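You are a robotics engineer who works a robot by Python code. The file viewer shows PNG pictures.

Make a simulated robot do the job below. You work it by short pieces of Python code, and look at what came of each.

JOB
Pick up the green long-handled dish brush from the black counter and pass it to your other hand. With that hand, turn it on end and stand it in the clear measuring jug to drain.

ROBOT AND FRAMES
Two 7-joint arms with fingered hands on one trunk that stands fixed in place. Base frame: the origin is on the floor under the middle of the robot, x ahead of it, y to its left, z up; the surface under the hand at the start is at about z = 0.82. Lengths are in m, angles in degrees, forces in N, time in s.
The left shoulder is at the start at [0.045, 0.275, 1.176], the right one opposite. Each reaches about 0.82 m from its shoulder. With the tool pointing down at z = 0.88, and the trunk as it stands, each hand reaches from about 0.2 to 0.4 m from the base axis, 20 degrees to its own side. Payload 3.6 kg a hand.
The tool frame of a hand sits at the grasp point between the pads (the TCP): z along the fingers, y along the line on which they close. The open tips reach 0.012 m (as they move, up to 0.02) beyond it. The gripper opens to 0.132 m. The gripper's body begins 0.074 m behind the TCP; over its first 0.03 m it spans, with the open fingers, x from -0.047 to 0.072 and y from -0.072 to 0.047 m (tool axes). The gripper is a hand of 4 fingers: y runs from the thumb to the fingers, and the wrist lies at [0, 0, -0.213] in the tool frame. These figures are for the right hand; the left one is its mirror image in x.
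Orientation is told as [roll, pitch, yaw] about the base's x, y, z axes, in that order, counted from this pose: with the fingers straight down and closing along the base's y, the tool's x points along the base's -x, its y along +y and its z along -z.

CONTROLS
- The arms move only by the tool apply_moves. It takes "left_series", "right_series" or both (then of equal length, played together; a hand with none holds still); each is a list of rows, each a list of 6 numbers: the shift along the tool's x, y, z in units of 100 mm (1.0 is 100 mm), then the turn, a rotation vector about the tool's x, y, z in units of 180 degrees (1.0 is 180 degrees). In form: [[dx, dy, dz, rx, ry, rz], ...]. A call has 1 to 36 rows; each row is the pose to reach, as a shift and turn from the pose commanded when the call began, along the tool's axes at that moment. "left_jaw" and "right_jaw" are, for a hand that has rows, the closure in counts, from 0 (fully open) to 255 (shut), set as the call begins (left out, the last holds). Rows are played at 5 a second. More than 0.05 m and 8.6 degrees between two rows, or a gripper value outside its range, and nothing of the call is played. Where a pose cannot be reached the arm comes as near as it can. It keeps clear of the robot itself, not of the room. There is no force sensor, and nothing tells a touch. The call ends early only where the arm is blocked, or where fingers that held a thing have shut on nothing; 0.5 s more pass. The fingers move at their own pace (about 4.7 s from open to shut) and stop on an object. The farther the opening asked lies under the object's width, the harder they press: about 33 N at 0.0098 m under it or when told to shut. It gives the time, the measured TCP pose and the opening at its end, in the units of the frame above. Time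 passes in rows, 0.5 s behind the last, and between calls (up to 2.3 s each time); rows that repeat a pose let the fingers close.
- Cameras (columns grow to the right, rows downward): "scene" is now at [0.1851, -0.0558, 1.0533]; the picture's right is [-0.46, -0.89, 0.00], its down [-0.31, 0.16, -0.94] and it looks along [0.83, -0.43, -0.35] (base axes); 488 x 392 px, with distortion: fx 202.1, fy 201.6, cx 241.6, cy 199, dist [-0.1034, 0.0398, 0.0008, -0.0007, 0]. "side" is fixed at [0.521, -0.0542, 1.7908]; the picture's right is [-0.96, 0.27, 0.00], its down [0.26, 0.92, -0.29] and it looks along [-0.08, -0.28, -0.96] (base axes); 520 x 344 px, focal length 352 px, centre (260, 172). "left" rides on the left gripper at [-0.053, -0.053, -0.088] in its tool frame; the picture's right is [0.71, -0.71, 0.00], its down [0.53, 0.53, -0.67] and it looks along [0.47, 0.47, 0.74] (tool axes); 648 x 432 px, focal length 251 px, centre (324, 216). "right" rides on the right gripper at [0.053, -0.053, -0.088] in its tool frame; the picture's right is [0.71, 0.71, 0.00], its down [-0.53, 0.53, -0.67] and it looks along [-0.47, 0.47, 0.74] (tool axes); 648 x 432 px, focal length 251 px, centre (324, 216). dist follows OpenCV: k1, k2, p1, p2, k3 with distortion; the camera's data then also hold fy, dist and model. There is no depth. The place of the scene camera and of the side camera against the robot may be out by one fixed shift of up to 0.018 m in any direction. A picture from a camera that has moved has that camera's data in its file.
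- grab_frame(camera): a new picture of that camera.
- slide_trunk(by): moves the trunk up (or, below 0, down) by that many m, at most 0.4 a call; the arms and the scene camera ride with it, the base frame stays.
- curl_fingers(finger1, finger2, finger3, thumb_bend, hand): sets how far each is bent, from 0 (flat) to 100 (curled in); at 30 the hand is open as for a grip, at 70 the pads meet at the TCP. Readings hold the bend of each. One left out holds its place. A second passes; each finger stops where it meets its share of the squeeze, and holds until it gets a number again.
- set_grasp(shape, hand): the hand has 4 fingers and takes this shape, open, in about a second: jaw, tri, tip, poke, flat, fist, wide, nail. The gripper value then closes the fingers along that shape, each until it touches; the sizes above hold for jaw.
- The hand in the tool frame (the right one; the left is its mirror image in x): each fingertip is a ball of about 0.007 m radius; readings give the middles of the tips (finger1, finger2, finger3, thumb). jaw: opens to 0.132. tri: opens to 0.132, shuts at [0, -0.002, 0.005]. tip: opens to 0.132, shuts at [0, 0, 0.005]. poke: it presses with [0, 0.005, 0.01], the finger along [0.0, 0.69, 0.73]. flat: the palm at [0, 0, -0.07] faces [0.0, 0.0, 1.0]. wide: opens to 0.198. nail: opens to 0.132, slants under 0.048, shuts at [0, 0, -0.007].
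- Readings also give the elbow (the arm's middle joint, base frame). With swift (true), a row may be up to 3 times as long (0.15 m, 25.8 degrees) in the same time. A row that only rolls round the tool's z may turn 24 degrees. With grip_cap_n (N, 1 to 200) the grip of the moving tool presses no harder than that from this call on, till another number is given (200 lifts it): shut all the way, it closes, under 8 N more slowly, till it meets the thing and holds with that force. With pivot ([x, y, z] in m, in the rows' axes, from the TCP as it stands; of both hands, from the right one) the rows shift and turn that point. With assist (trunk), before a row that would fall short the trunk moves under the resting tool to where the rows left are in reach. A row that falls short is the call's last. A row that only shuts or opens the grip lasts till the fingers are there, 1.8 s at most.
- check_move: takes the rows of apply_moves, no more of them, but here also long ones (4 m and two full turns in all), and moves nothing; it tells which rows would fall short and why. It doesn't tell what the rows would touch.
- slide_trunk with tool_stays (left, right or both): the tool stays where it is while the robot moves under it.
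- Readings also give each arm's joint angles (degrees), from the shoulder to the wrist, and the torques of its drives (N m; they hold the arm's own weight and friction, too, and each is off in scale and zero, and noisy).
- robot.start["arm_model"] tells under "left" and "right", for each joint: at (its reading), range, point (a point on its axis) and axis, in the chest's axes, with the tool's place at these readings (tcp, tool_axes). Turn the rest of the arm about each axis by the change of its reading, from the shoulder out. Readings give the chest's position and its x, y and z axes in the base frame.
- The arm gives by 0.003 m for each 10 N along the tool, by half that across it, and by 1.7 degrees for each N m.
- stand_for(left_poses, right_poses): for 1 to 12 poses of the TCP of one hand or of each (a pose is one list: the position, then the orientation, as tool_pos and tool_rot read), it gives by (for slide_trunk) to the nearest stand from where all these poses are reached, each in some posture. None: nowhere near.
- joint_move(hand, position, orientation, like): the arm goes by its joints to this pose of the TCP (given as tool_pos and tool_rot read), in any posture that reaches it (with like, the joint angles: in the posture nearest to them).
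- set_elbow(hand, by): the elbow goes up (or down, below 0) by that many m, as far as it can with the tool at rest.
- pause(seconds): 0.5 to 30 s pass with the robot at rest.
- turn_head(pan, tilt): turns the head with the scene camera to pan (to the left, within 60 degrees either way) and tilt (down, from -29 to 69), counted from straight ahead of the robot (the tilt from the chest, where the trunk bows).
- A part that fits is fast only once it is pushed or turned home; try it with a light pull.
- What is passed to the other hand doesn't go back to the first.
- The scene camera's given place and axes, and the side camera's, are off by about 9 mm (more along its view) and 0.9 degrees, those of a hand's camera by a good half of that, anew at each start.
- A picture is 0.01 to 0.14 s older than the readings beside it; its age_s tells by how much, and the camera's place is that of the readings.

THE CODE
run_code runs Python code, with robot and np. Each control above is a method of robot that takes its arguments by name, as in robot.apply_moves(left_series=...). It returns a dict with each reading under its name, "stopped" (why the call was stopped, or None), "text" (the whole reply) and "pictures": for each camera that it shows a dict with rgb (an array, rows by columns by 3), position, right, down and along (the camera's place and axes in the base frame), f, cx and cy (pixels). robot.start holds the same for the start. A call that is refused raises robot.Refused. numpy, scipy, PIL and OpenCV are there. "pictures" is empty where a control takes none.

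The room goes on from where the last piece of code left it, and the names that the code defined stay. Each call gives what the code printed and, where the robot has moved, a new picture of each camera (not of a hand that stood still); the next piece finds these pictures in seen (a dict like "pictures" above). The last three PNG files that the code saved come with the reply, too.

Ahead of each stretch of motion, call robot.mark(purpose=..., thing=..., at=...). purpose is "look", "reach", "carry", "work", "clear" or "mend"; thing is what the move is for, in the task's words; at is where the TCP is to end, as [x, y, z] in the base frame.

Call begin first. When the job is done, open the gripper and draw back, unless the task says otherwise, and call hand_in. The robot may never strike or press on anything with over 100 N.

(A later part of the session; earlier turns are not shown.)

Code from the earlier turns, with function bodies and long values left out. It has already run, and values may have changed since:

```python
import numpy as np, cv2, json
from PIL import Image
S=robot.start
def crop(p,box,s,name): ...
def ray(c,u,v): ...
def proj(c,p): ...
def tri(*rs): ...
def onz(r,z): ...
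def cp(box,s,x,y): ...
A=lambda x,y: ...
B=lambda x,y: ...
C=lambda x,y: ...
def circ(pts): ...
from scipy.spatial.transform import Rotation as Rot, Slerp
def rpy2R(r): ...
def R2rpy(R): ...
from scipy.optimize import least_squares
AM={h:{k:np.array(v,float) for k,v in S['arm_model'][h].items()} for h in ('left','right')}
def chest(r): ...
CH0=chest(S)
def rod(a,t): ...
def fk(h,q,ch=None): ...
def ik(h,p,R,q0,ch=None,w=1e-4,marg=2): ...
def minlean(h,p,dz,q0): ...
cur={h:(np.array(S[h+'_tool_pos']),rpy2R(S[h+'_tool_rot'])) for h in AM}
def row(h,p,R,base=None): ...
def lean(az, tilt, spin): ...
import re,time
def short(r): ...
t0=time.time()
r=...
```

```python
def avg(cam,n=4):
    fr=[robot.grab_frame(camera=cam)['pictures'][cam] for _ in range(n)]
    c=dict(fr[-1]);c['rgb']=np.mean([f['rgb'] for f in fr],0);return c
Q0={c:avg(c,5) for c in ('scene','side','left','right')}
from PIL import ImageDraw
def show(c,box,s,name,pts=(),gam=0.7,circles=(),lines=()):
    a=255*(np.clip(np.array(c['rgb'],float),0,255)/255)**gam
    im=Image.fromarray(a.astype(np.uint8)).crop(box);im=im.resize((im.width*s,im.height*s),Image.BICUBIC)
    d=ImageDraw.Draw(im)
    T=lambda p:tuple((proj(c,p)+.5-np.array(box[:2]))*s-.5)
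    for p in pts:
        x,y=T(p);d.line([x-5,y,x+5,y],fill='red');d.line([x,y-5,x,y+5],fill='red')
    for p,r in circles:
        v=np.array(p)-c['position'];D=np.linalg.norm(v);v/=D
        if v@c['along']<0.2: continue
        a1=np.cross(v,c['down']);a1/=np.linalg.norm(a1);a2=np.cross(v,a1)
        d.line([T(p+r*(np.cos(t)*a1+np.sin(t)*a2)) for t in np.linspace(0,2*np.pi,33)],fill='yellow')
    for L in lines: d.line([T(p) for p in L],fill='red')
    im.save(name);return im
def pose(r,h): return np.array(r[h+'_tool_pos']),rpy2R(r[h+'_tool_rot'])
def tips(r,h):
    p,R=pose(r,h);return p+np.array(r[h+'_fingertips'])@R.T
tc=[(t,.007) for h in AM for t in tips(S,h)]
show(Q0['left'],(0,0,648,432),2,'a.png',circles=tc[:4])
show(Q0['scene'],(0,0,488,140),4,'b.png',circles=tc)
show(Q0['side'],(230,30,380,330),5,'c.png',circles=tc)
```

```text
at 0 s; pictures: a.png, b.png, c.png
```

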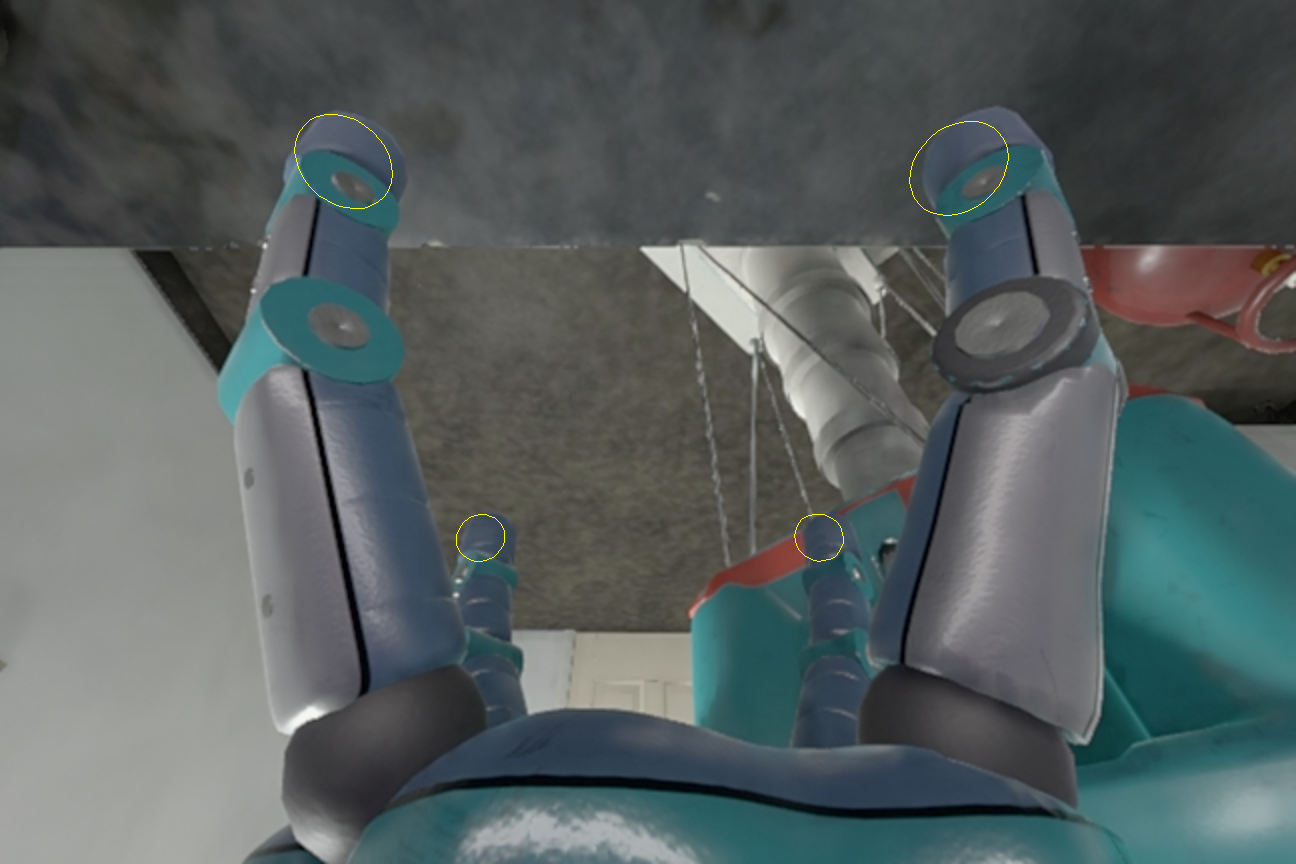

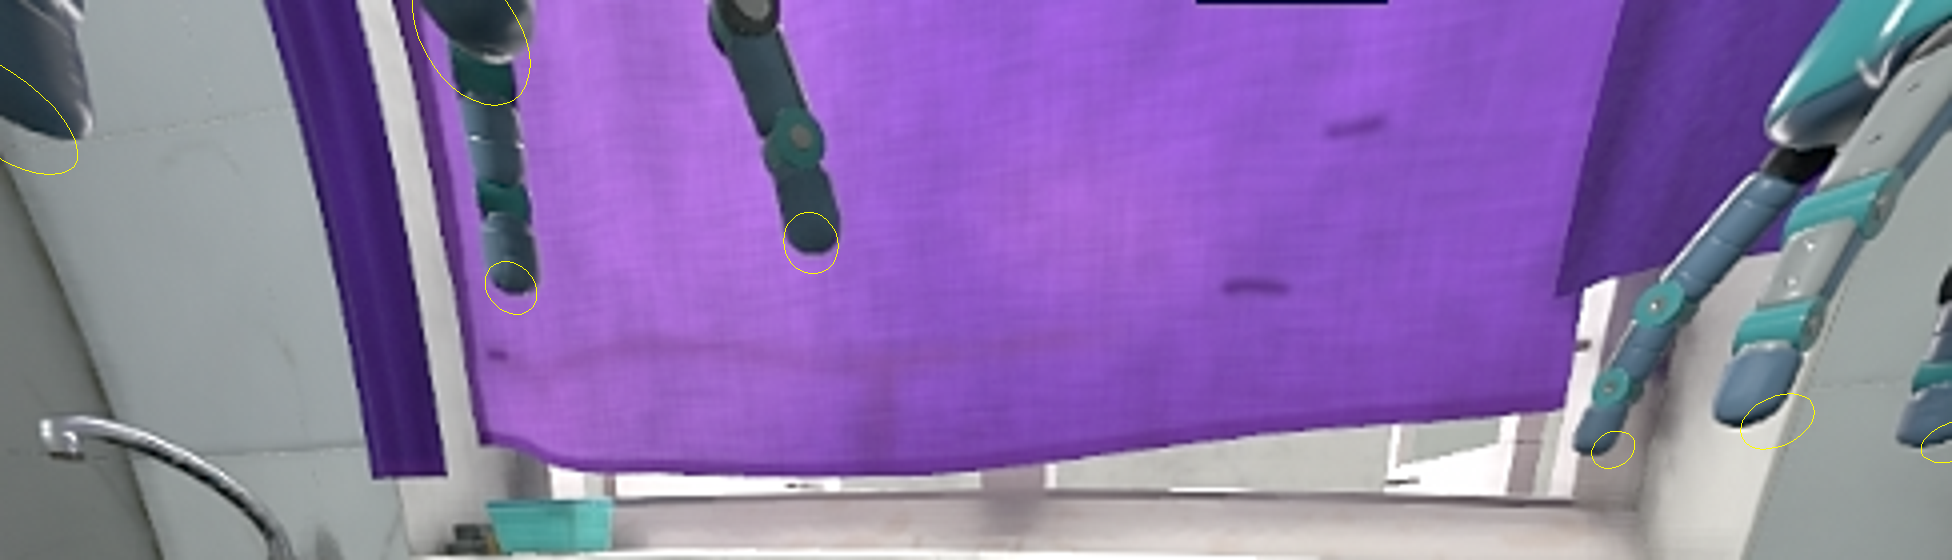

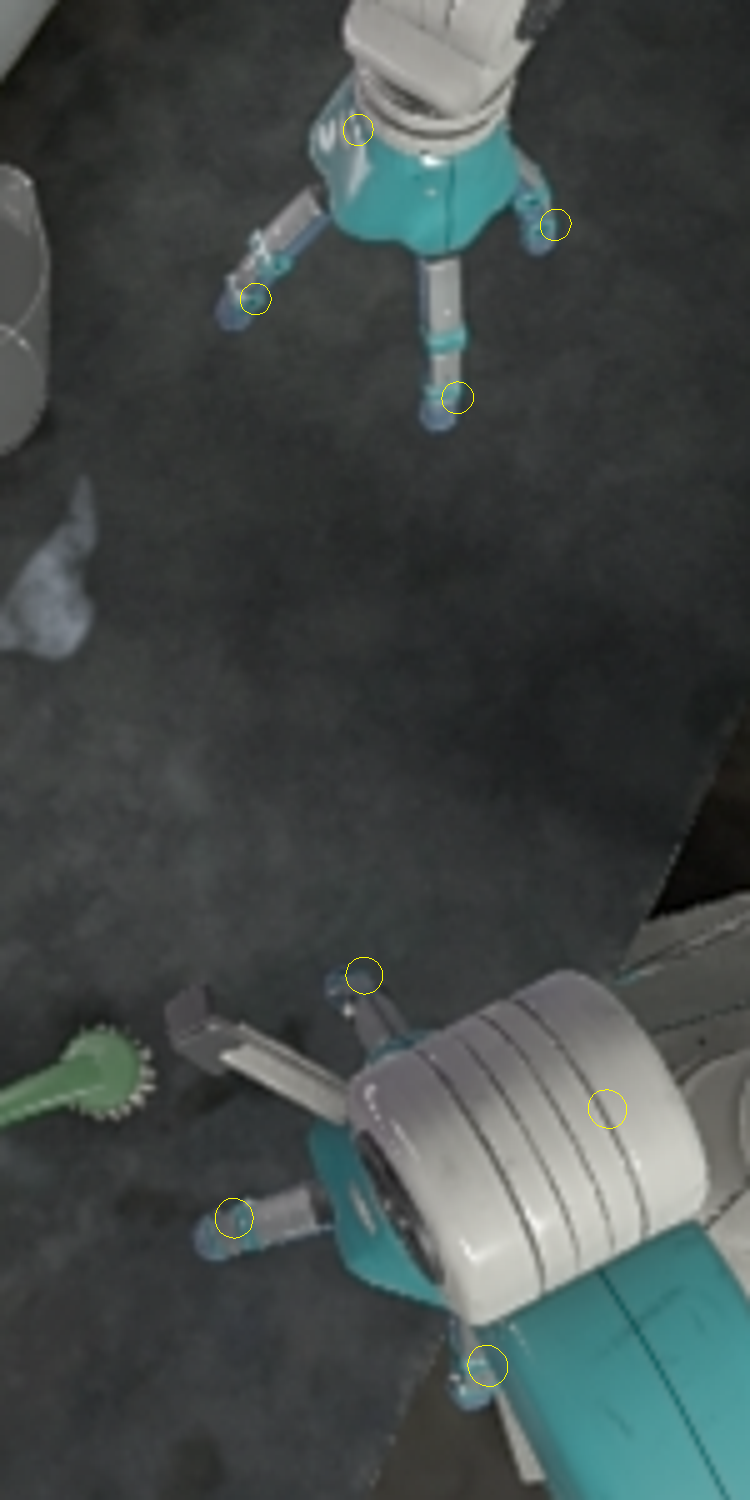

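```python
show(Q0['right'],(120,30,540,350),3,'a.png',circles=tc[4:])
show(Q0['scene'],(130,180,380,290),6,'b.png')
show(Q0['side'],(110,110,290,330),6,'c.png')
```

```text
at 0 s; pictures: a.png, b.png, c.png
```

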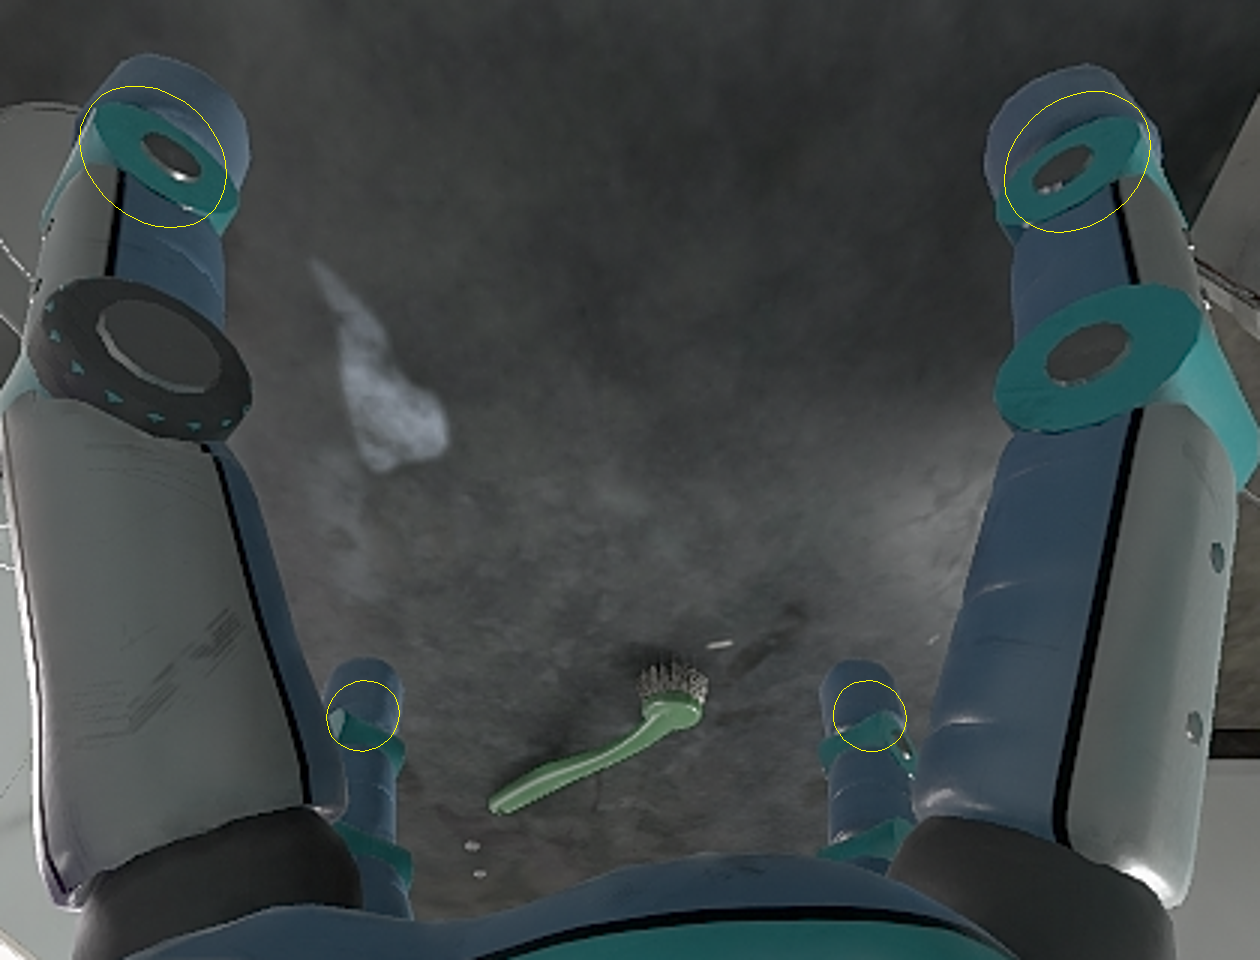

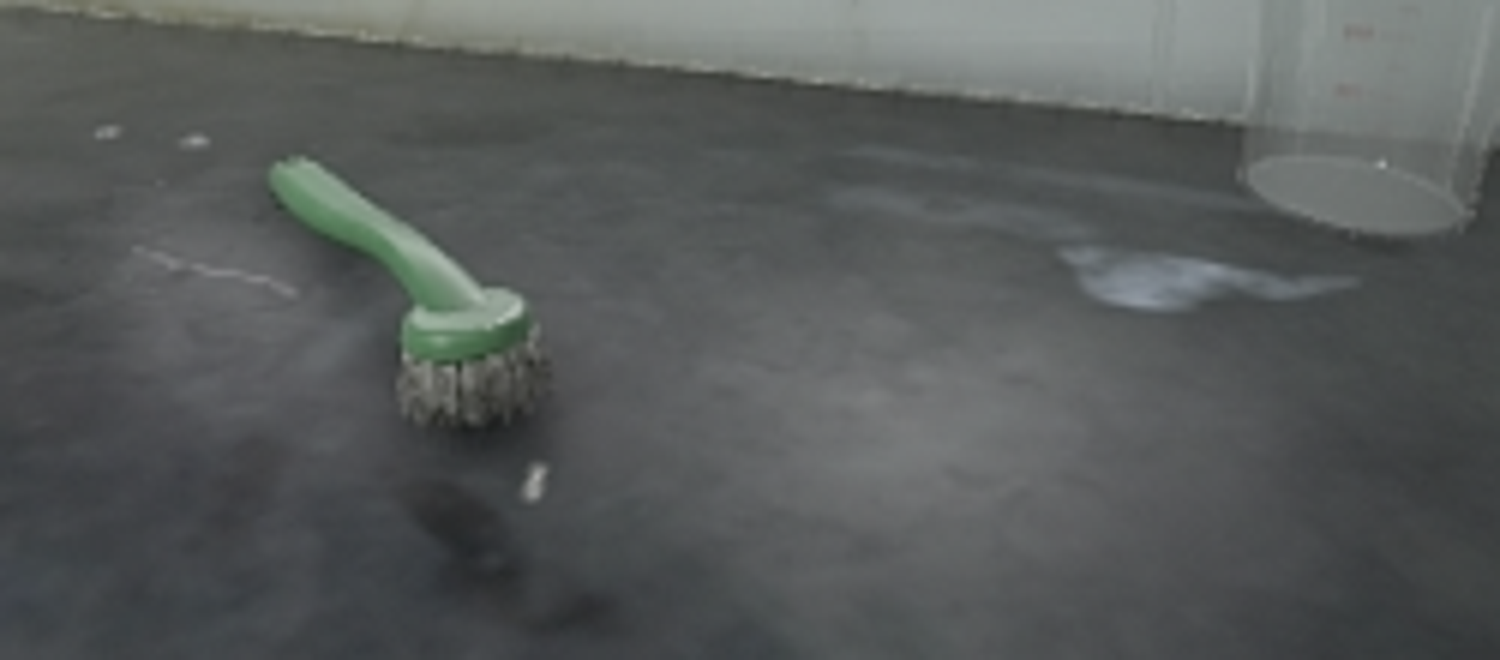

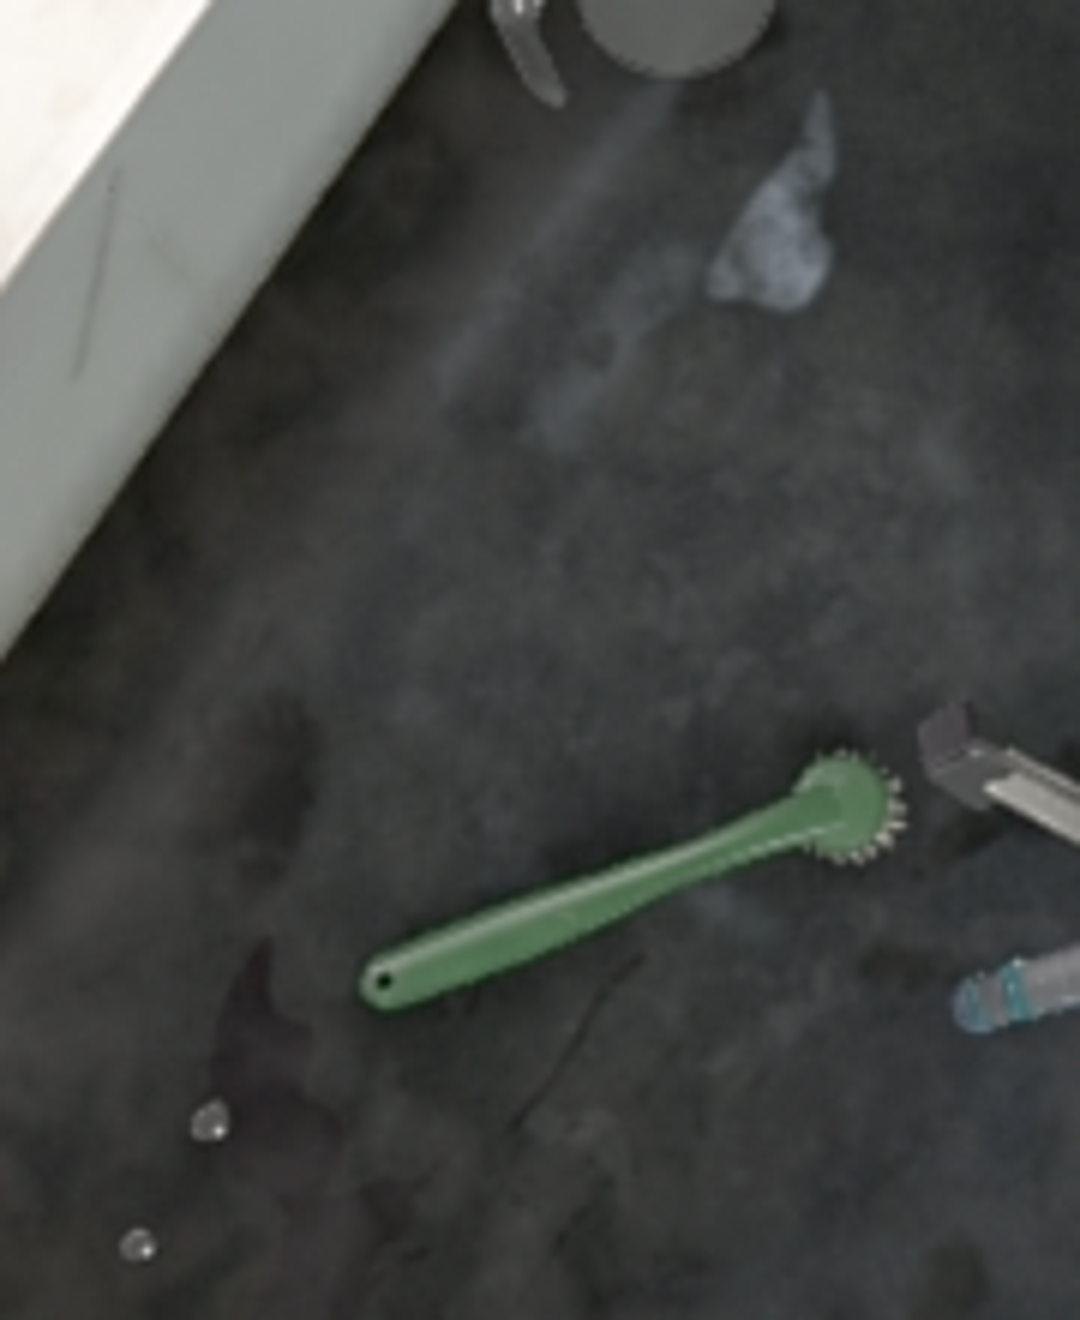

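```python
CAMS=['scene','side','left','right']
def corr(c,x):
    M=np.stack([c['right'],c['down'],c['along']],1)
    U,_,Vt=np.linalg.svd(M);M=U@Vt
    M2=M@Rot.from_rotvec(x[3:6]).as_matrix()
    d=dict(c);d['position']=c['position']+M@x[:3];d['right'],d['down'],d['along']=M2.T;return d
TL=tips(S,'left');TR=tips(S,'right')
known=[] # (camname, cam, point, uv, sigma)
def K(n,c,p,box,s,xy,sg=1): known.append((n,c,np.array(p),np.array(cp(box,s,*xy)),sg))
for p,xy in ((TL[0],(511,267)),(TL[3],(811,223)),(TR[2],(1596,436)),(TR[1],(1749,399))): K('scene',Q0['scene'],p,(0,0),4,xy,0.8)
K('scene',Q0['scene'],TR[0],(0,0),4,(1927,426),1.2);K('scene',Q0['scene'],TL[2],(0,0),4,(474,-10),3)
for p,xy in ((TR[2],(233,315)),(TR[1],(438,416)),(TR[0],(538,241)),(TL[3],(343,987)),(TL[0],(213,1239)),(TL[1],(469,1390))): K('side',Q0['side'],p,(230,30),5,xy,0.7)
for p,xy,sg in ((TR[3],(172,125),3),(TR[0],(1061,135),3),(TR[2],(367,692),1.2),(TR[1],(857,695),1.2)): K('right',Q0['right'],p,(120,30),3,xy,sg)
for p,xy,sg in ((TL[0],(353,159),3),(TL[3],(980,155),3),(TL[1],(490,537),1.2),(TL[2],(829,536),1.2)): K('left',Q0['left'],p,(0,0),2,xy,sg)
feat={} # name -> (on table?, list of obs)
def F(name,n,c,box,s,xy,sg=0.7,tab=None):
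    feat.setdefault(name,[tab,[]])[1].append((n,c,np.array(cp(box,s,*xy)),sg))
def F3(name,tab,sc=None,si=None,ri=None,sg=0.7):
    if sc:F(name,'scene',Q0['scene'],(130,180),6,sc,sg,tab)
    if si:F(name,'side',Q0['side'],(110,110),6,si,sg,tab)
    if ri:F(name,'right',Q0['right'],(120,30),3,ri,sg,tab)
F3('drop1',0.001,(194,141),(210,1121),(472,846),.4)
F3('drop2',0.001,(107,132),(138,1246),(479,874),.4)
F3('stip',0,(1360,282),(821,90),(311,258),1)
F3('scor',0,(1060,252),(710,297),(377,472),1)
F3('mark',0,(535,482),None,(720,645),.5)
F3('scr1',0,(297,295),(641,957),None,1)
F3('scr2',0,(134,249),(512,1130),None,1)
F3('hole',None,(290,164),(383,981),(499,809),.7)
F3('head',None,(465,310),(843,800),(672,714),1)
F('spout','side',Q0['side'],(180,50),10,(550,145),1);F('spout','scene',Q0['scene'],(310,145),10,(848,190),1);F('spout','right',Q0['right'],(0,40),5,(112,175),2)
F('hroot','side',Q0['side'],(180,50),10,(240,497),1);F('hroot','right',Q0['right'],(0,40),5,(548,828),2)
F('jbase','side',Q0['side'],(180,50),10,(430,582),.7);F('jbase','scene',Q0['scene'],(310,145),10,(462,675),.9)
F('sill','side',Q0['side'],(0,0),3,(663,14),1);F('sill','scene',Q0['scene'],(0,0),3,(1303,440),1)
F('speck','scene',Q0['scene'],(0,0),3,(515,1005),1.5,0);F('speck','left',Q0['left'],(0,0),2,(712,196),1,0);F('speck','right',Q0['right'],(120,30),3,(934,639),1,0)
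CX={n:np.zeros(6) for n in CAMS}
def bundle(verbose=True):
    global CX,FP,ZT
    names=[k for k in feat if len(feat[k][1])>1]
    x0=np.r_[np.concatenate([CX[n] for n in CAMS]),0.82,np.concatenate([tri(*[ray(c,*uv) for n,c,uv,sg in feat[k][1]])[0] for k in names])]
    def f(x):
        X={n:x[6*i:6*i+6] for i,n in enumerate(CAMS)};r=[]
        for n in CAMS:
            sp,sr=(0.009,0.012) if n in('scene','side') else (0.0035,0.006)
            r+=list(X[n][:3]/sp)+list(X[n][3:]/sr)
        r.append((x[24]-.82)/.004)
        for n,c,p,uv,sg in known: r+=list((proj(corr(c,X[n]),p)-uv)/sg)
        for j,k in enumerate(names):
            p=x[25+3*j:28+3*j]
            if feat[k][0] is not None:r.append((p[2]-x[24]-feat[k][0])/.0005)
            for n,c,uv,sg in feat[k][1]: r+=list((proj(corr(c,X[n]),p)-uv)/sg)
        return np.array(r)
    s=least_squares(f,x0,loss='soft_l1',x_scale=0.01)
    CX={n:s.x[6*i:6*i+6] for i,n in enumerate(CAMS)};ZT=s.x[24]
    FP={k:s.x[25+3*j:28+3*j] for j,k in enumerate(names)}
    sd=np.sqrt(np.diag(np.linalg.inv(s.jac.T@s.jac)))
    print('rms',np.sqrt(np.mean(s.fun**2)),'max',np.abs(s.fun).max(),'table',ZT,sd[24])
    if verbose:
        for n in CAMS:print(n,CX[n][:3],np.degrees(CX[n][3:]))
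        for j,k in enumerate(names):print(k,FP[k],sd[25+3*j:28+3*j])
bundle()
cc=lambda n,c:corr(c,CX[n])
show(cc('right',Q0['right']),(275,238,365,310),14,'a.png')
show(cc('scene',Q0['scene']),(168,200,232,258),16,'b.png')
show(cc('side',Q0['side']),(164,228,270,285),12,'c.png')
```

```text
rms 8.572316587063463 max 101.15380131093967 table 0.8206876803732226 0.0018556667360988142
scene [-0.0005  0.0128 -0.0029] [ 0.9432  0.671  -0.1216]
side [0.0062 0.0014 0.0041] [0.6792 0.2184 0.2733]
left [-0.0023  0.0005  0.0016] [-0.0912 -0.1699  0.1253]
right [-0.0008  0.0053 -0.0028] [ 0.4634  0.5109 -0.058 ]
drop1 [ 0.8081 -0.1045  0.8217] [0.0035 0.0018 0.0019]
drop2 [ 0.8467 -0.064   0.8216] [0.0038 0.002  0.0019]
stip [ 0.4276 -0.5002  0.8208] [0.0021 0.0019 0.0019]
scor [ 0.5078 -0.4106  0.8207] [0.0023 0.002  0.0019]
mark [ 0.4629 -0.1573  0.8207] [0.0018 0.0013 0.0018]
scr1 [ 0.6137 -0.1191  0.8207] [0.0033 0.0022 0.0019]
scr2 [ 0.6845 -0.0649  0.8207] [0.0036 0.0023 0.0019]
hole [ 0.7229 -0.1397  0.8329] [0.0032 0.0019 0.0025]
head [ 0.5114 -0.1561  0.8547] [0.0026 0.0021 0.0024]
spout [ 0.4259 -0.6144  0.9712] [0.0024 0.0023 0.0029]
hroot [ 0.5285 -0.5345  0.9627] [0.0035 0.0024 0.0039]
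jbase [ 0.4809 -0.5772  0.8235] [0.0029 0.0044 0.0043]
sill [ 0.4128 -0.7841  1.009 ] [0.0039 0.0066 0.0038]
speck [ 0.354  -0.0553  0.8207] [0.0016 0.0015 0.0019]
at 0 s; pictures: a.png, b.png, c.png
```

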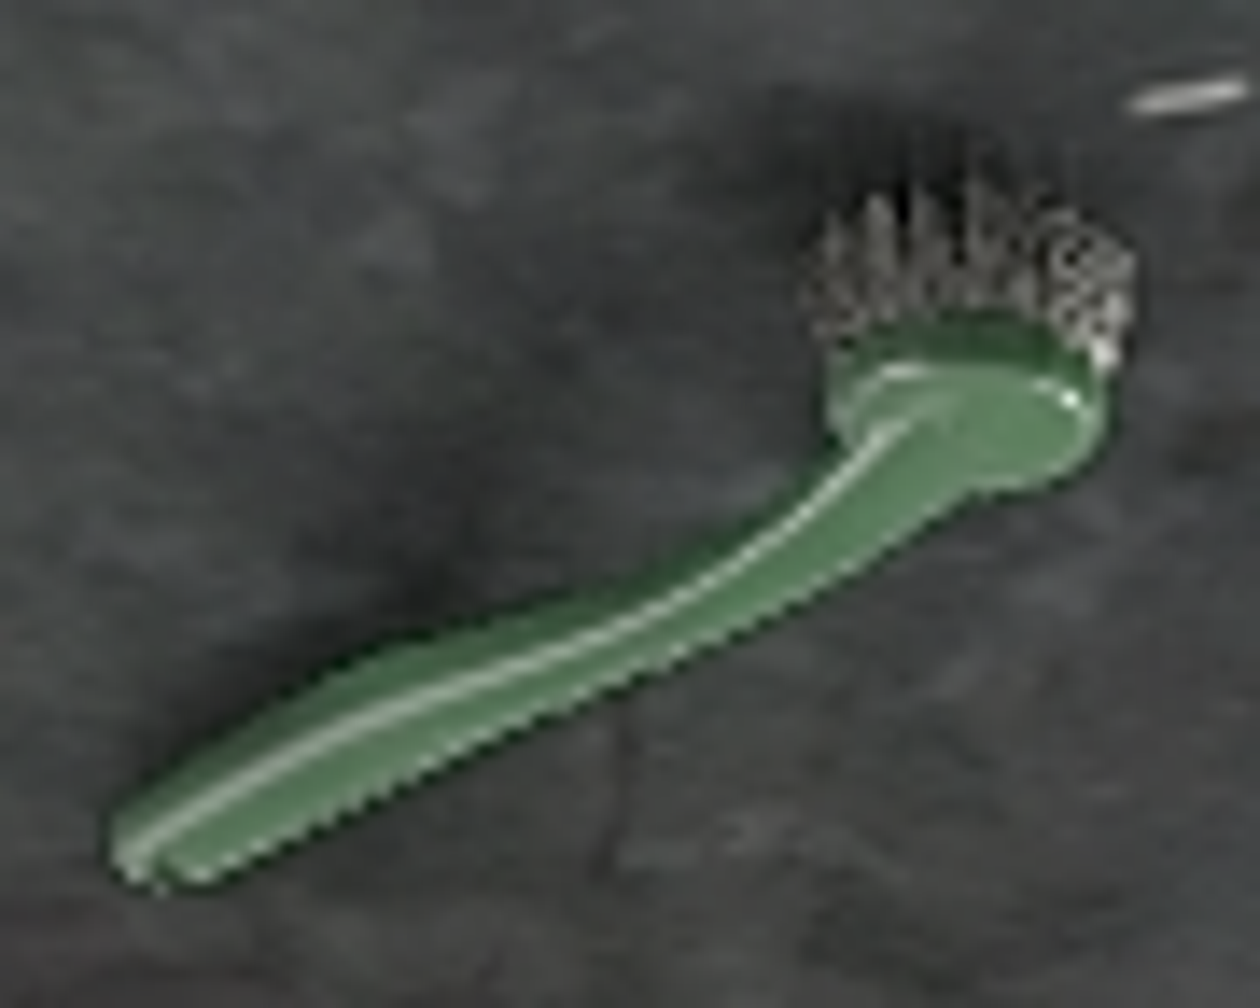

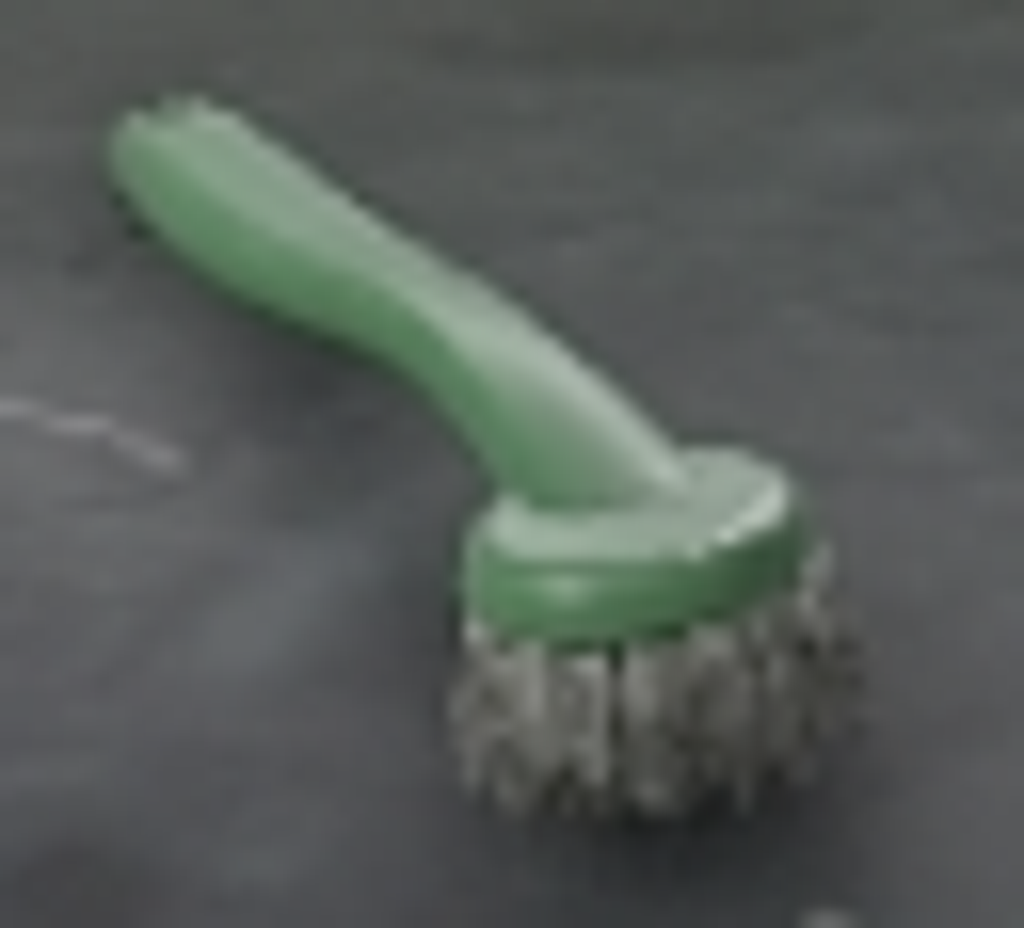

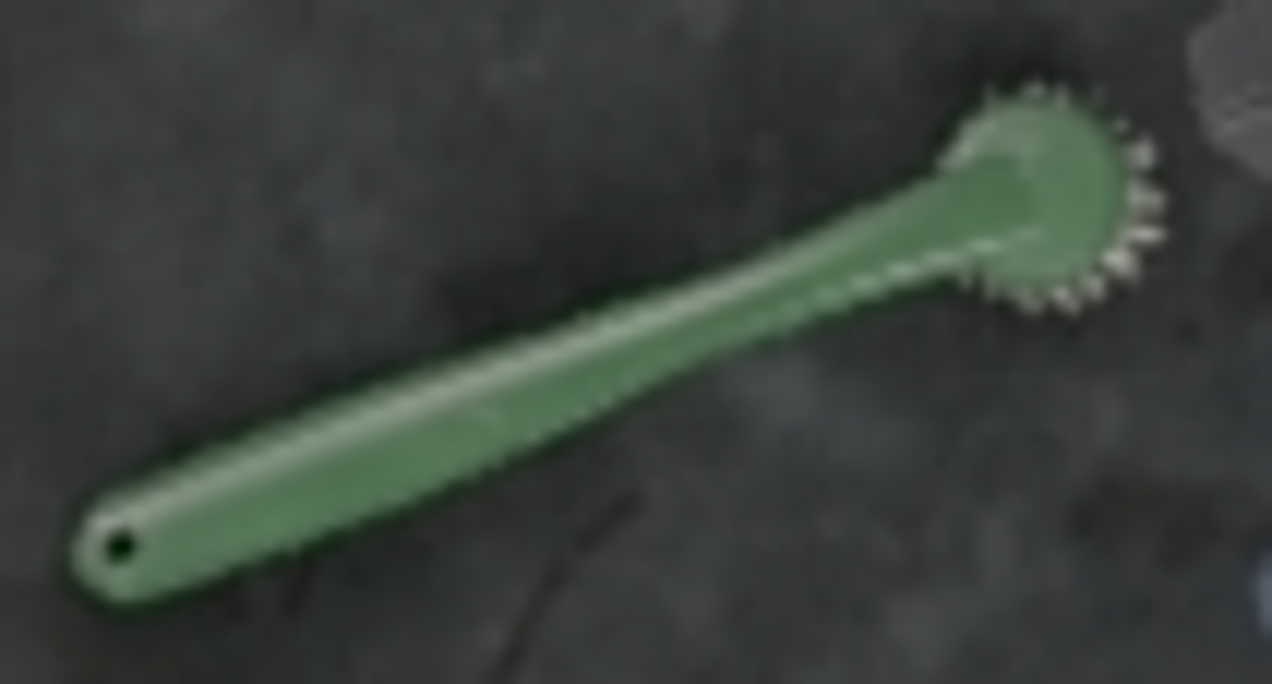

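```python
for n,c,uv,sg in feat['speck'][1]: print(n,proj(cc(n,c),FP['speck'])-uv)
feat['speck'][1]=[o for o in feat['speck'][1] if o[0]!='right']
bundle()
hd,ho=FP['head'],FP['hole'];ax=ho-hd;ax[2]=0;ax/=np.linalg.norm(ax);nr=np.array([-ax[1],ax[0],0]);print('az',np.degrees(np.arctan2(ax[1],ax[0])))
def onplane(r,p,n):
    o,d=r;return o+d*((p-o)@n)/(d@n)
cR=cc('right',Q0['right']);cS=cc('side',Q0['side'])
for a,b in [((835,455),(925,520)),((770,505),(835,578)),((690,555),(740,628)),((620,585),(660,668)),((520,612),(565,708)),((400,645),(450,765)),((280,700),(335,820)),((170,780),(230,872))]:
    pa=onplane(ray(cR,*cp((275,238),14,*a)),hd,nr);pb=onplane(ray(cR,*cp((275,238),14,*b)),hd,nr)
    m=(pa+pb)/2
    print(m,'app. thickness',np.hypot(a[0]-b[0],a[1]-b[1])/14/251*((m-cR['position'])@cR['along']))
for a,b in [((930,175),(962,272)),((830,222),(858,305)),((740,260),(765,338)),((690,278),(716,358)),((580,315),(612,412)),((450,362),(490,475)),((320,412),(360,532)),((200,462),(240,575)),((130,490),(165,598))]:
    pa=onz(ray(cS,*cp((164,228),12,*a)),.843);pb=onz(ray(cS,*cp((164,228),12,*b)),.843)
    print((pa+pb)/2,np.linalg.norm(pa-pb))
print(circ([onz(ray(cS,*cp((164,228),12,*a)),.85) for a in [(945,150),(1030,92),(1100,120),(1130,190),(1100,255),(1035,288),(975,272)]]))
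print('end',onz(ray(cS,*cp((164,228),12,68,562)),.828))
```

```text
scene [0.3477 0.1653]
left [-0.0778  0.0814]
right [-0.0891  0.2077]
rms 8.636799878435514 max 101.22261335056464 table 0.8207704140065547 0.0018733742858350864
scene [-0.0005  0.0127 -0.0028] [ 0.9303  0.6785 -0.1226]
side [0.0059 0.0018 0.0043] [0.7004 0.2405 0.2598]
left [-0.0022  0.0005  0.0016] [-0.0828 -0.1884  0.1145]
right [-0.0008  0.0053 -0.0028] [ 0.4701  0.5229 -0.0728]
drop1 [ 0.8078 -0.1045  0.8218] [0.0038 0.0019 0.0019]
drop2 [ 0.8464 -0.0641  0.8217] [0.0041 0.002  0.002 ]
stip [ 0.4275 -0.5002  0.8208] [0.0021 0.002  0.0019]
scor [ 0.5077 -0.4106  0.8208] [0.0025 0.002  0.0019]
mark [ 0.4628 -0.1573  0.8208] [0.002  0.0014 0.0019]
scr1 [ 0.6135 -0.1192  0.8208] [0.0034 0.0022 0.0019]
scr2 [ 0.6842 -0.0649  0.8208] [0.0038 0.0023 0.0019]
hole [ 0.7226 -0.1397  0.833 ] [0.0035 0.0019 0.0025]
head [ 0.5112 -0.1561  0.8548] [0.0028 0.0021 0.0025]
spout [ 0.4258 -0.6144  0.9712] [0.0024 0.0023 0.003 ]
hroot [ 0.5284 -0.5345  0.9628] [0.0035 0.0024 0.0039]
jbase [ 0.4808 -0.5771  0.8235] [0.0029 0.0045 0.0043]
sill [ 0.4128 -0.7841  1.009 ] [0.0039 0.0066 0.0039]
speck [ 0.3542 -0.0553  0.8208] [0.0018 0.0016 0.0019]
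az 4.419263417876961
[ 0.5316 -0.1545  0.8546] app. thickness 0.016938543861904035
[ 0.549  -0.1531  0.855 ] app. thickness 0.015146070433488236
[ 0.5695 -0.1516  0.8534] app. thickness 0.013995272447157354
[ 0.5877 -0.1502  0.8505] app. thickness 0.01486744800722023
[ 0.6126 -0.1482  0.8442] app. thickness 0.017626404167466914
[ 0.6448 -0.1457  0.8369] app. thickness 0.022404823798236866
[ 0.679  -0.1431  0.8313] app. thickness 0.023547148810013244
[ 0.7119 -0.1406  0.8295] app. thickness 0.020146897289048244
[ 0.5314 -0.1562  0.843 ] 0.022215264705431524
[ 0.5552 -0.154   0.843 ] 0.018996055806921017
[ 0.5763 -0.1521  0.843 ] 0.017706216152512416
[ 0.5877 -0.1512  0.843 ] 0.018160917223674553
[ 0.6124 -0.1482  0.843 ] 0.021977315621192886
[ 0.6414 -0.1444  0.843 ] 0.025712378378306814
[ 0.6709 -0.1412  0.843 ] 0.026999383013055538
[ 0.6979 -0.1388  0.843 ] 0.02554096134567084
[ 0.7139 -0.1379  0.843 ] 0.02410488742564265
(array([ 0.5114, -0.1574]), np.float64(0.02112727045144767))
end [ 0.7345 -0.1403  0.828 ]
at 0 s; pictures: none, as the robot has not moved
```

```python
F('speck','right',Q0['right'],(120,30),3,(934,639),1,0)
for i,(n,c,p,uv,sg) in enumerate(known): print(i,n,proj(cc(n,c),p)-uv)
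```

```text
0 scene [0.6251 0.2517]
1 scene [-0.3878  0.0049]
2 scene [-1.5294  1.39  ]
3 scene [-1.6448  1.6017]
4 scene [121.4671 -22.7923]
5 scene [3.2163 0.5186]
6 side [0.1264 0.0927]
7 side [-0.353 -0.557]
8 side [-0.8922 -0.1452]
9 side [0.2126 1.3125]
10 side [0.1435 0.158 ]
11 side [ 0.2403 -0.4163]
12 right [-0.2972  2.2708]
13 right [-1.8473  2.492 ]
14 right [-1.1012  0.5663]
15 right [ 1.3532 -0.4457]
16 left [ 1.0204 -1.6683]
17 left [-0.8287  2.5673]
18 left [-0.6532 -0.0747]
19 left [ 0.5043 -0.0732]
at 0 s; pictures: none, as the robot has not moved
```

```python
k=known[4];known[4]=(k[0],k[1],TR[3],k[3],k[4])
bundle()
for i,(n,c,p,uv,sg) in enumerate(known[:6]): print(i,n,proj(cc(n,c),p)-uv)
cR=cc('right',Q0['right']);cS=cc('side',Q0['side']);cC=cc('scene',Q0['scene'])
A=lambda x,y:ray(cS,*cp((180,50),10,x,y))
C=lambda x,y:ray(cR,*cp((0,40),5,x,y))
for z in (0.96,0.965,0.97,0.975):
    print(z,circ([onz(A(*p),z) for p in [(155,330),(165,395),(240,497),(340,525),(425,515),(525,465),(585,380),(200,215),(290,152)]]),
     circ([onz(C(*p),z) for p in [(5,515),(120,648),(260,742),(440,818),(600,828),(635,508),(550,430)]]))
print('base',circ([onz(A(*p),0.823) for p in [(270,590),(430,435),(592,580),(425,728),(320,690),(545,487)]]))
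print('base',circ([onz(C(*p),0.823) for p in [(565,250),(580,175),(650,122),(720,132),(590,340),(650,415)]]))
for p in [(262,0),(227,50),(180,118),(100,232)]: w=onz(ray(cS,*p),0.82);print('wall',w,w[0]-w[1])
print('pot',onz(ray(cC,35,226),.82))
```

```text
rms 0.507516112791913 max 2.0403374041593536 table 0.8211931413623853 0.0016709715834370103
scene [ 0.0016  0.013  -0.0017] [ 1.0159  0.2096 -0.0265]
side [ 0.007  -0.0034  0.002 ] [0.308  0.114  0.2005]
left [-0.0023  0.0005  0.0015] [-0.08   -0.1637  0.127 ]
right [-0.0008  0.0049 -0.0025] [ 0.2962  0.5119 -0.1783]
drop1 [ 0.8104 -0.102   0.8222] [0.0033 0.0014 0.0018]
drop2 [ 0.8492 -0.0612  0.8221] [0.0036 0.0015 0.0018]
stip [ 0.4291 -0.4992  0.8212] [0.0018 0.0017 0.0017]
scor [ 0.5093 -0.4094  0.8212] [0.0022 0.0018 0.0017]
mark [ 0.4635 -0.1566  0.8212] [0.0018 0.0012 0.0017]
scr1 [ 0.6151 -0.1175  0.8212] [0.0032 0.002  0.0017]
scr2 [ 0.6862 -0.0628  0.8212] [0.0035 0.0021 0.0017]
hole [ 0.7247 -0.1377  0.8334] [0.0031 0.0016 0.0024]
head [ 0.5123 -0.1549  0.8551] [0.0025 0.0018 0.0023]
spout [ 0.429  -0.6153  0.9689] [0.0024 0.0023 0.0026]
hroot [ 0.53   -0.534   0.9624] [0.0034 0.0023 0.0038]
jbase [ 0.4833 -0.5751  0.8233] [0.0026 0.004  0.0039]
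sill [ 0.4165 -0.7834  1.007 ] [0.0026 0.0054 0.0033]
speck [ 0.3542 -0.0555  0.8212] [0.0016 0.0014 0.0017]
0 scene [0.3466 0.5881]
1 scene [-1.1511 -0.3214]
2 scene [-0.0104  0.3836]
3 scene [ 0.4411 -0.0365]
4 scene [0.1613 0.3468]
5 scene [ 0.3998 -0.3453]
0.96 (array([ 0.4846, -0.5788]), np.float64(0.0592559551884189)) (array([ 0.4912, -0.5746]), np.float64(0.05927793606176667))
0.965 (array([ 0.4847, -0.5756]), np.float64(0.058898929519994106)) (array([ 0.4855, -0.5727]), np.float64(0.05790932950042103))
0.97 (array([ 0.4849, -0.5725]), np.float64(0.05854190385157028)) (array([ 0.4797, -0.5708]), np.float64(0.056540722939072224))
0.975 (array([ 0.4851, -0.5693]), np.float64(0.058184878183141706)) (array([ 0.4739, -0.569 ]), np.float64(0.05517211637772202))
base (array([ 0.4842, -0.5749]), np.float64(0.0489180379719256))
base (array([ 0.4842, -0.5715]), np.float64(0.049036627153969725))
wall [ 0.2558 -0.9352  0.82  ] 1.1910003205191888
wall [ 0.4198 -0.7736  0.82  ] 1.193449575281169
wall [ 0.6165 -0.5776  0.82  ] 1.1941680331462718
wall [ 0.899  -0.3003  0.82  ] 1.1992685982533744
pot [0.7929 0.2087 0.82  ]
at 0 s; pictures: none, as the robot has not moved
```

```python
hd,ho=FP['head'],FP['hole'];ax=ho-hd;ax[2]=0;ax/=np.linalg.norm(ax);nr=np.array([-ax[1],ax[0],0]);up=np.array([0,0,1.])
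unit=lambda v:np.array(v,float)/np.linalg.norm(v)
def frame(h,z,c):
    # tool z along z, the hand camera's diagonal toward c
    z=unit(z);c=unit(np.array(c,float)-z*(np.array(c,float)@z))
    ct=unit([1,-1,0] if h=='right' else [-1,-1,0]);zt=np.array([0,0,1.])
    return np.stack([c,np.cross(z,c),z],1)@np.stack([ct,np.cross(zt,ct),zt],1).T
def Lgrasp(pitch,roll):
    p,r=np.radians([pitch,roll]);z=np.sin(p)*ax+np.cos(p)*(-np.sin(r)*nr-np.cos(r)*up)
    return frame('left',z,np.cross(z,ax))
G=np.r_[(hd+ax*0.054)[:2],0.854];print(G)
for pitch,roll in [(10,30),(10,34),(10,38),(14,26),(14,29),(14,32),(18,21),(18,24),(18,27),(22,15),(22,18),(22,22),(26,10),(26,14),(26,18)]:
    R=Lgrasp(pitch,roll)
    r=robot.check_move(left_series=[row('left',G-R[:,2]*.06,R),row('left',G,R)])
    q,e,_=ik('left',G,R,np.array(S['left_joint angles']))
    print(pitch,roll,short(r),np.round(q),R2rpy(R),R@unit([-1,-1,0]))
```

```text
[ 0.5661 -0.1505  0.854 ]
10 30 OK [ 83.  -3. -77.  34. -88.  48. -80.] [-16.165  -27.3801 -33.711 ] [ 0.0701 -0.8632  0.5   ]
10 34 OK [ 81.  -0. -75.  39. -90.  45. -79.] [-19.7799 -29.8152 -31.9799] [ 0.0671 -0.8263  0.5592]
10 38 OK [ 79.   2. -73.  42. -90.  42. -79.] [-23.5713 -32.1472 -30.0273] [ 0.0638 -0.7854  0.6157]
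14 26 OK [ 85.  -3. -81.  36. -93.  48. -71.] [-10.156  -27.6279 -34.6084] [ 0.0727 -0.8958  0.4384]
14 29 OK [ 84.  -1. -80.  40. -94.  46. -70.] [-12.825  -29.5003 -33.3319] [ 0.0708 -0.8718  0.4848]
14 32 OK [ 83.   1. -80.  44. -94.  43. -69.] [-15.5931 -31.3175 -31.9304] [ 0.0686 -0.8453  0.5299]
18 21 OK [ 88.  -6. -85.  36. -97.  50. -65.] [ -3.1851 -27.2194 -36.2251] [ 0.0755 -0.9305  0.3584]
18 24 OK [ 87.  -3. -85.  40. -98.  47. -63.] [ -5.7828 -29.1582 -34.9976] [ 0.0739 -0.9106  0.4067]
18 27 OK [ 86.  -1. -85.  44. -99.  45. -61.] [ -8.4791 -31.045  -33.645 ] [ 0.0721 -0.8881  0.454 ]
22 15 body 0.022 trunk -0.2 [ 90. -10. -89.  31. -99.  53. -63.] [  4.6503 -26.032  -38.5029] [ 0.0782 -0.9628  0.2588]
22 18 body 0.006 trunk -0.15 [  90.   -7.  -89.   37. -100.   50.  -59.] [  2.1701 -28.0622 -37.3748] [ 0.0769 -0.9479  0.309 ]
22 22 OK [  88.   -3.  -89.   43. -103.   47.  -55.] [ -1.2853 -30.6962 -35.6788] [ 0.075  -0.9241  0.3746]
26 10 body 0.057 trunk -0.35 [  92.  -15.  -92.   26. -100.   55.  -62.] [ 11.6488 -25.3441 -40.6728] [ 0.0797 -0.9816  0.1736]
26 14 body 0.024 trunk -0.15 [  91.   -9.  -93.   36. -103.   52.  -55.] [  8.4593 -28.1533 -39.2366] [ 0.0785 -0.9671  0.2419]
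26 18 OK [  90.   -5.  -92.   42. -106.   49.  -50.] [  5.1004 -30.8847 -37.5808] [ 0.0769 -0.9479  0.309 ]
at 0 s; pictures: scene, side
```

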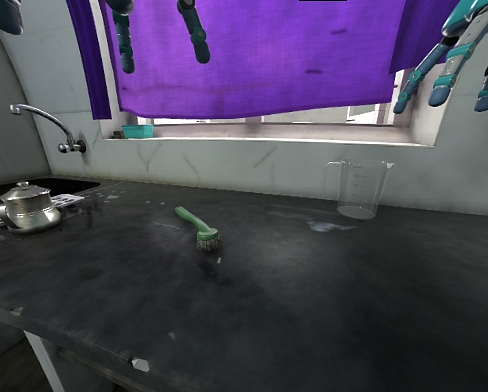

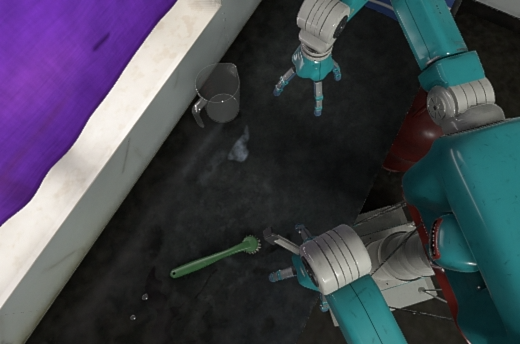

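```python
for pitch,roll in [(2,36),(2,40),(5,30),(5,33),(5,36),(8,27),(8,30),(10,25),(10,28),(12,24),(12,26),(14,22),(14,24)]:
    R=Lgrasp(pitch,roll)
    r=robot.check_move(left_series=[row('left',G-R[:,2]*.06,R),row('left',G-[0,0,.003],R)])
    print(pitch,roll,short(r))
azv=lambda az,el=0:np.array([np.cos(np.radians(az))*np.cos(np.radians(el)),np.sin(np.radians(az))*np.cos(np.radians(el)),np.sin(np.radians(el))])
RB0=np.stack([ax,nr,up],1) # brush frame: x toward handle end, z its back
RLg=Lgrasp(11,28)
def chain(h,poses,q):
    out=[]
    for (p0,Ra),(p1,Rb) in zip(poses[:-1],poses[1:]):
        sl=Slerp([0,1],Rot.from_matrix([Ra,Rb]));em=0
        for t in np.linspace(0,1,9)[1:]:
            q,e,er=ik(h,p0+(p1-p0)*t,sl(t).as_matrix(),q);em=max(em,e)
        out.append((np.round(q),round(em,4),fk(h,q)[2][3]))
    return out
for baz,broll,Lp in ((-60,0,[.45,-.12,1.0]),(-60,-30,[.45,-.12,1.0]),(-70,40,[.45,-.12,1.0]),(-80,50,[.46,-.12,1.0]),(-60,35,[.45,-.12,1.0])):
    RB=Rot.from_euler('xz',[broll,baz],degrees=True).as_matrix()
    RL=RB@RB0.T@RLg;Lp=np.array(Lp)
    Rp=Lp+RB@np.array([0.118,0,-0.022])
    RR=frame('right',RB@unit([-.15,0,-1]),RB[:,0])
    print(baz,broll,'zL',RL[:,2],'zR',RR[:,2],'Rp',Rp,'wrist gap',np.linalg.norm(Lp-.213*RL[:,2]-Rp+.213*RR[:,2]))
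    print('  L',chain('left',[cur['left'],(G,RLg),(Lp,RL)],np.array(S['left_joint angles']))[-1])
    fin=(np.array([.484,-.574,1.18]),frame('right',azv(10,-9),up));fin2=(np.array([.53,-.565,1.02]),frame('right',azv(10,-28),up))
    for o in chain('right',[cur['right'],(Rp,RR),fin,fin2],np.array(S['right_joint angles'])):print('  R',o)
```

```text
2 36 body 0.005 trunk -0.05
2 40 OK
5 30 body 0.008 trunk -0.05
5 33 OK
5 36 OK
8 27 body 0.006 trunk -0.05
8 30 OK
10 25 body 0.006 trunk -0.05
10 28 OK
12 24 body 0.004 trunk -0.05
12 26 OK
14 22 body 0.006 trunk -0.05
14 24 OK
-60 0 zL [-0.3037 -0.3957 -0.8667] zR [-0.0742  0.1285 -0.9889] Rp [ 0.509  -0.2222  0.978 ] wrist gap 0.21410859009430583
  L (array([  91.,    8.,  -62.,   53.,  -73.,   85., -131.]), np.float64(0.0), array([0.3497, 0.2003, 1.1549]))
  R (array([ 67.,  45., -42.,  85., -97., 106.,  64.]), np.float64(0.0), array([ 0.3136, -0.4284,  1.1034]))
  R (array([  53.,  123.,  -69.,  106., -125.,  -17.,   11.]), np.float64(0.0), array([ 0.0032, -0.5601,  1.293 ]))
  R (array([  97.,  105., -123.,   97., -159.,   -8.,   36.]), np.float64(0.0002), array([ 0.0882, -0.5757,  1.252 ]))
-60 -30 zL [-0.6255 -0.5815 -0.5202] zR [-0.5024 -0.1188 -0.8564] Rp [ 0.4995 -0.2277  0.9809] wrist gap 0.21410859009430588
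  L (array([  92.,   -5.,  -70.,   11.,  -38.,   99., -154.]), np.float64(0.0011), array([0.3242, 0.1353, 1.1394]))
  R (array([ 91.,  35., -84.,  52., -68., 113.,  53.]), np.float64(0.0), array([ 0.3527, -0.3397,  1.1881]))
  R (array([  65.,  123.,  -79.,  106., -134.,  -15.,   17.]), np.float64(0.0), array([-0.0007, -0.5649,  1.2815]))
  R (array([  97.,  105., -123.,   97., -159.,   -8.,   36.]), np.float64(0.0002), array([ 0.0882, -0.5757,  1.252 ]))
-70 40 zL [ 0.257  -0.1095 -0.9602] zR [ 0.5466  0.3568 -0.7576] Rp [ 0.5036 -0.226   0.9831] wrist gap 0.21410859009430583
  L (array([ 105.,   10.,  -79.,   75.,  -93.,   77., -119.]), np.float64(0.0), array([0.342 , 0.1871, 1.2251]))
  R (array([ -64.,  145.,   54.,  114., -106.,   20.,  102.]), np.float64(0.0045), array([ 0.208 , -0.4779,  1.2984]))
  R (array([-28.,  87.,  40., 102., -68.,  22., -65.]), np.float64(0.0), array([-0.0065, -0.5943,  1.1562]))
  R (array([  2.,  93., -10.,  95., -74.,  19., -60.]), np.float64(0.0), array([ 0.0588, -0.5938,  1.1647]))
-80 50 zL [ 0.3953 -0.1241 -0.9101] zR [ 0.7203  0.2776 -0.6357] Rp [ 0.4971 -0.2333  0.9859] wrist gap 0.21410859009430572
  L (array([ 107.,   11.,  -84.,   81.,  -99.,   73., -123.]), np.float64(0.0), array([0.3403, 0.1902, 1.2385]))
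  R (array([ -64.,  145.,   52.,  123., -154.,   31.,  154.]), np.float64(0.0005), array([ 0.2079, -0.4788,  1.2972]))
  R (array([-34.,  90.,  42., 102., -61.,  18., -70.]), np.float64(0.0), array([-0.0093, -0.5934,  1.1727]))
  R (array([  5.,  97., -15.,  95., -68.,  16., -63.]), np.float64(0.0), array([ 0.0616, -0.5925,  1.18  ]))
-60 35 zL [ 0.199  -0.1054 -0.9743] zR [ 0.4171  0.4121 -0.8101] Rp [ 0.5199 -0.2159  0.982 ] wrist gap 0.2141085900943058
  L (array([ 104.,    9.,  -78.,   72.,  -90.,   79., -112.]), np.float64(0.0), array([0.3421, 0.1841, 1.2191]))
  R (array([-64., 145.,  55., 108., -68.,  20.,  58.]), np.float64(0.0236), array([ 0.208 , -0.4777,  1.2986]))
  R (array([-22.,  84.,  38., 102., -75.,  26., -61.]), np.float64(0.0), array([-0.0013, -0.5943,  1.1347]))
  R (array([  1.,  88.,  -3.,  95., -81.,  25., -57.]), np.float64(0.0), array([ 0.056 , -0.5942,  1.1404]))
at 0 s; pictures: scene, side
```

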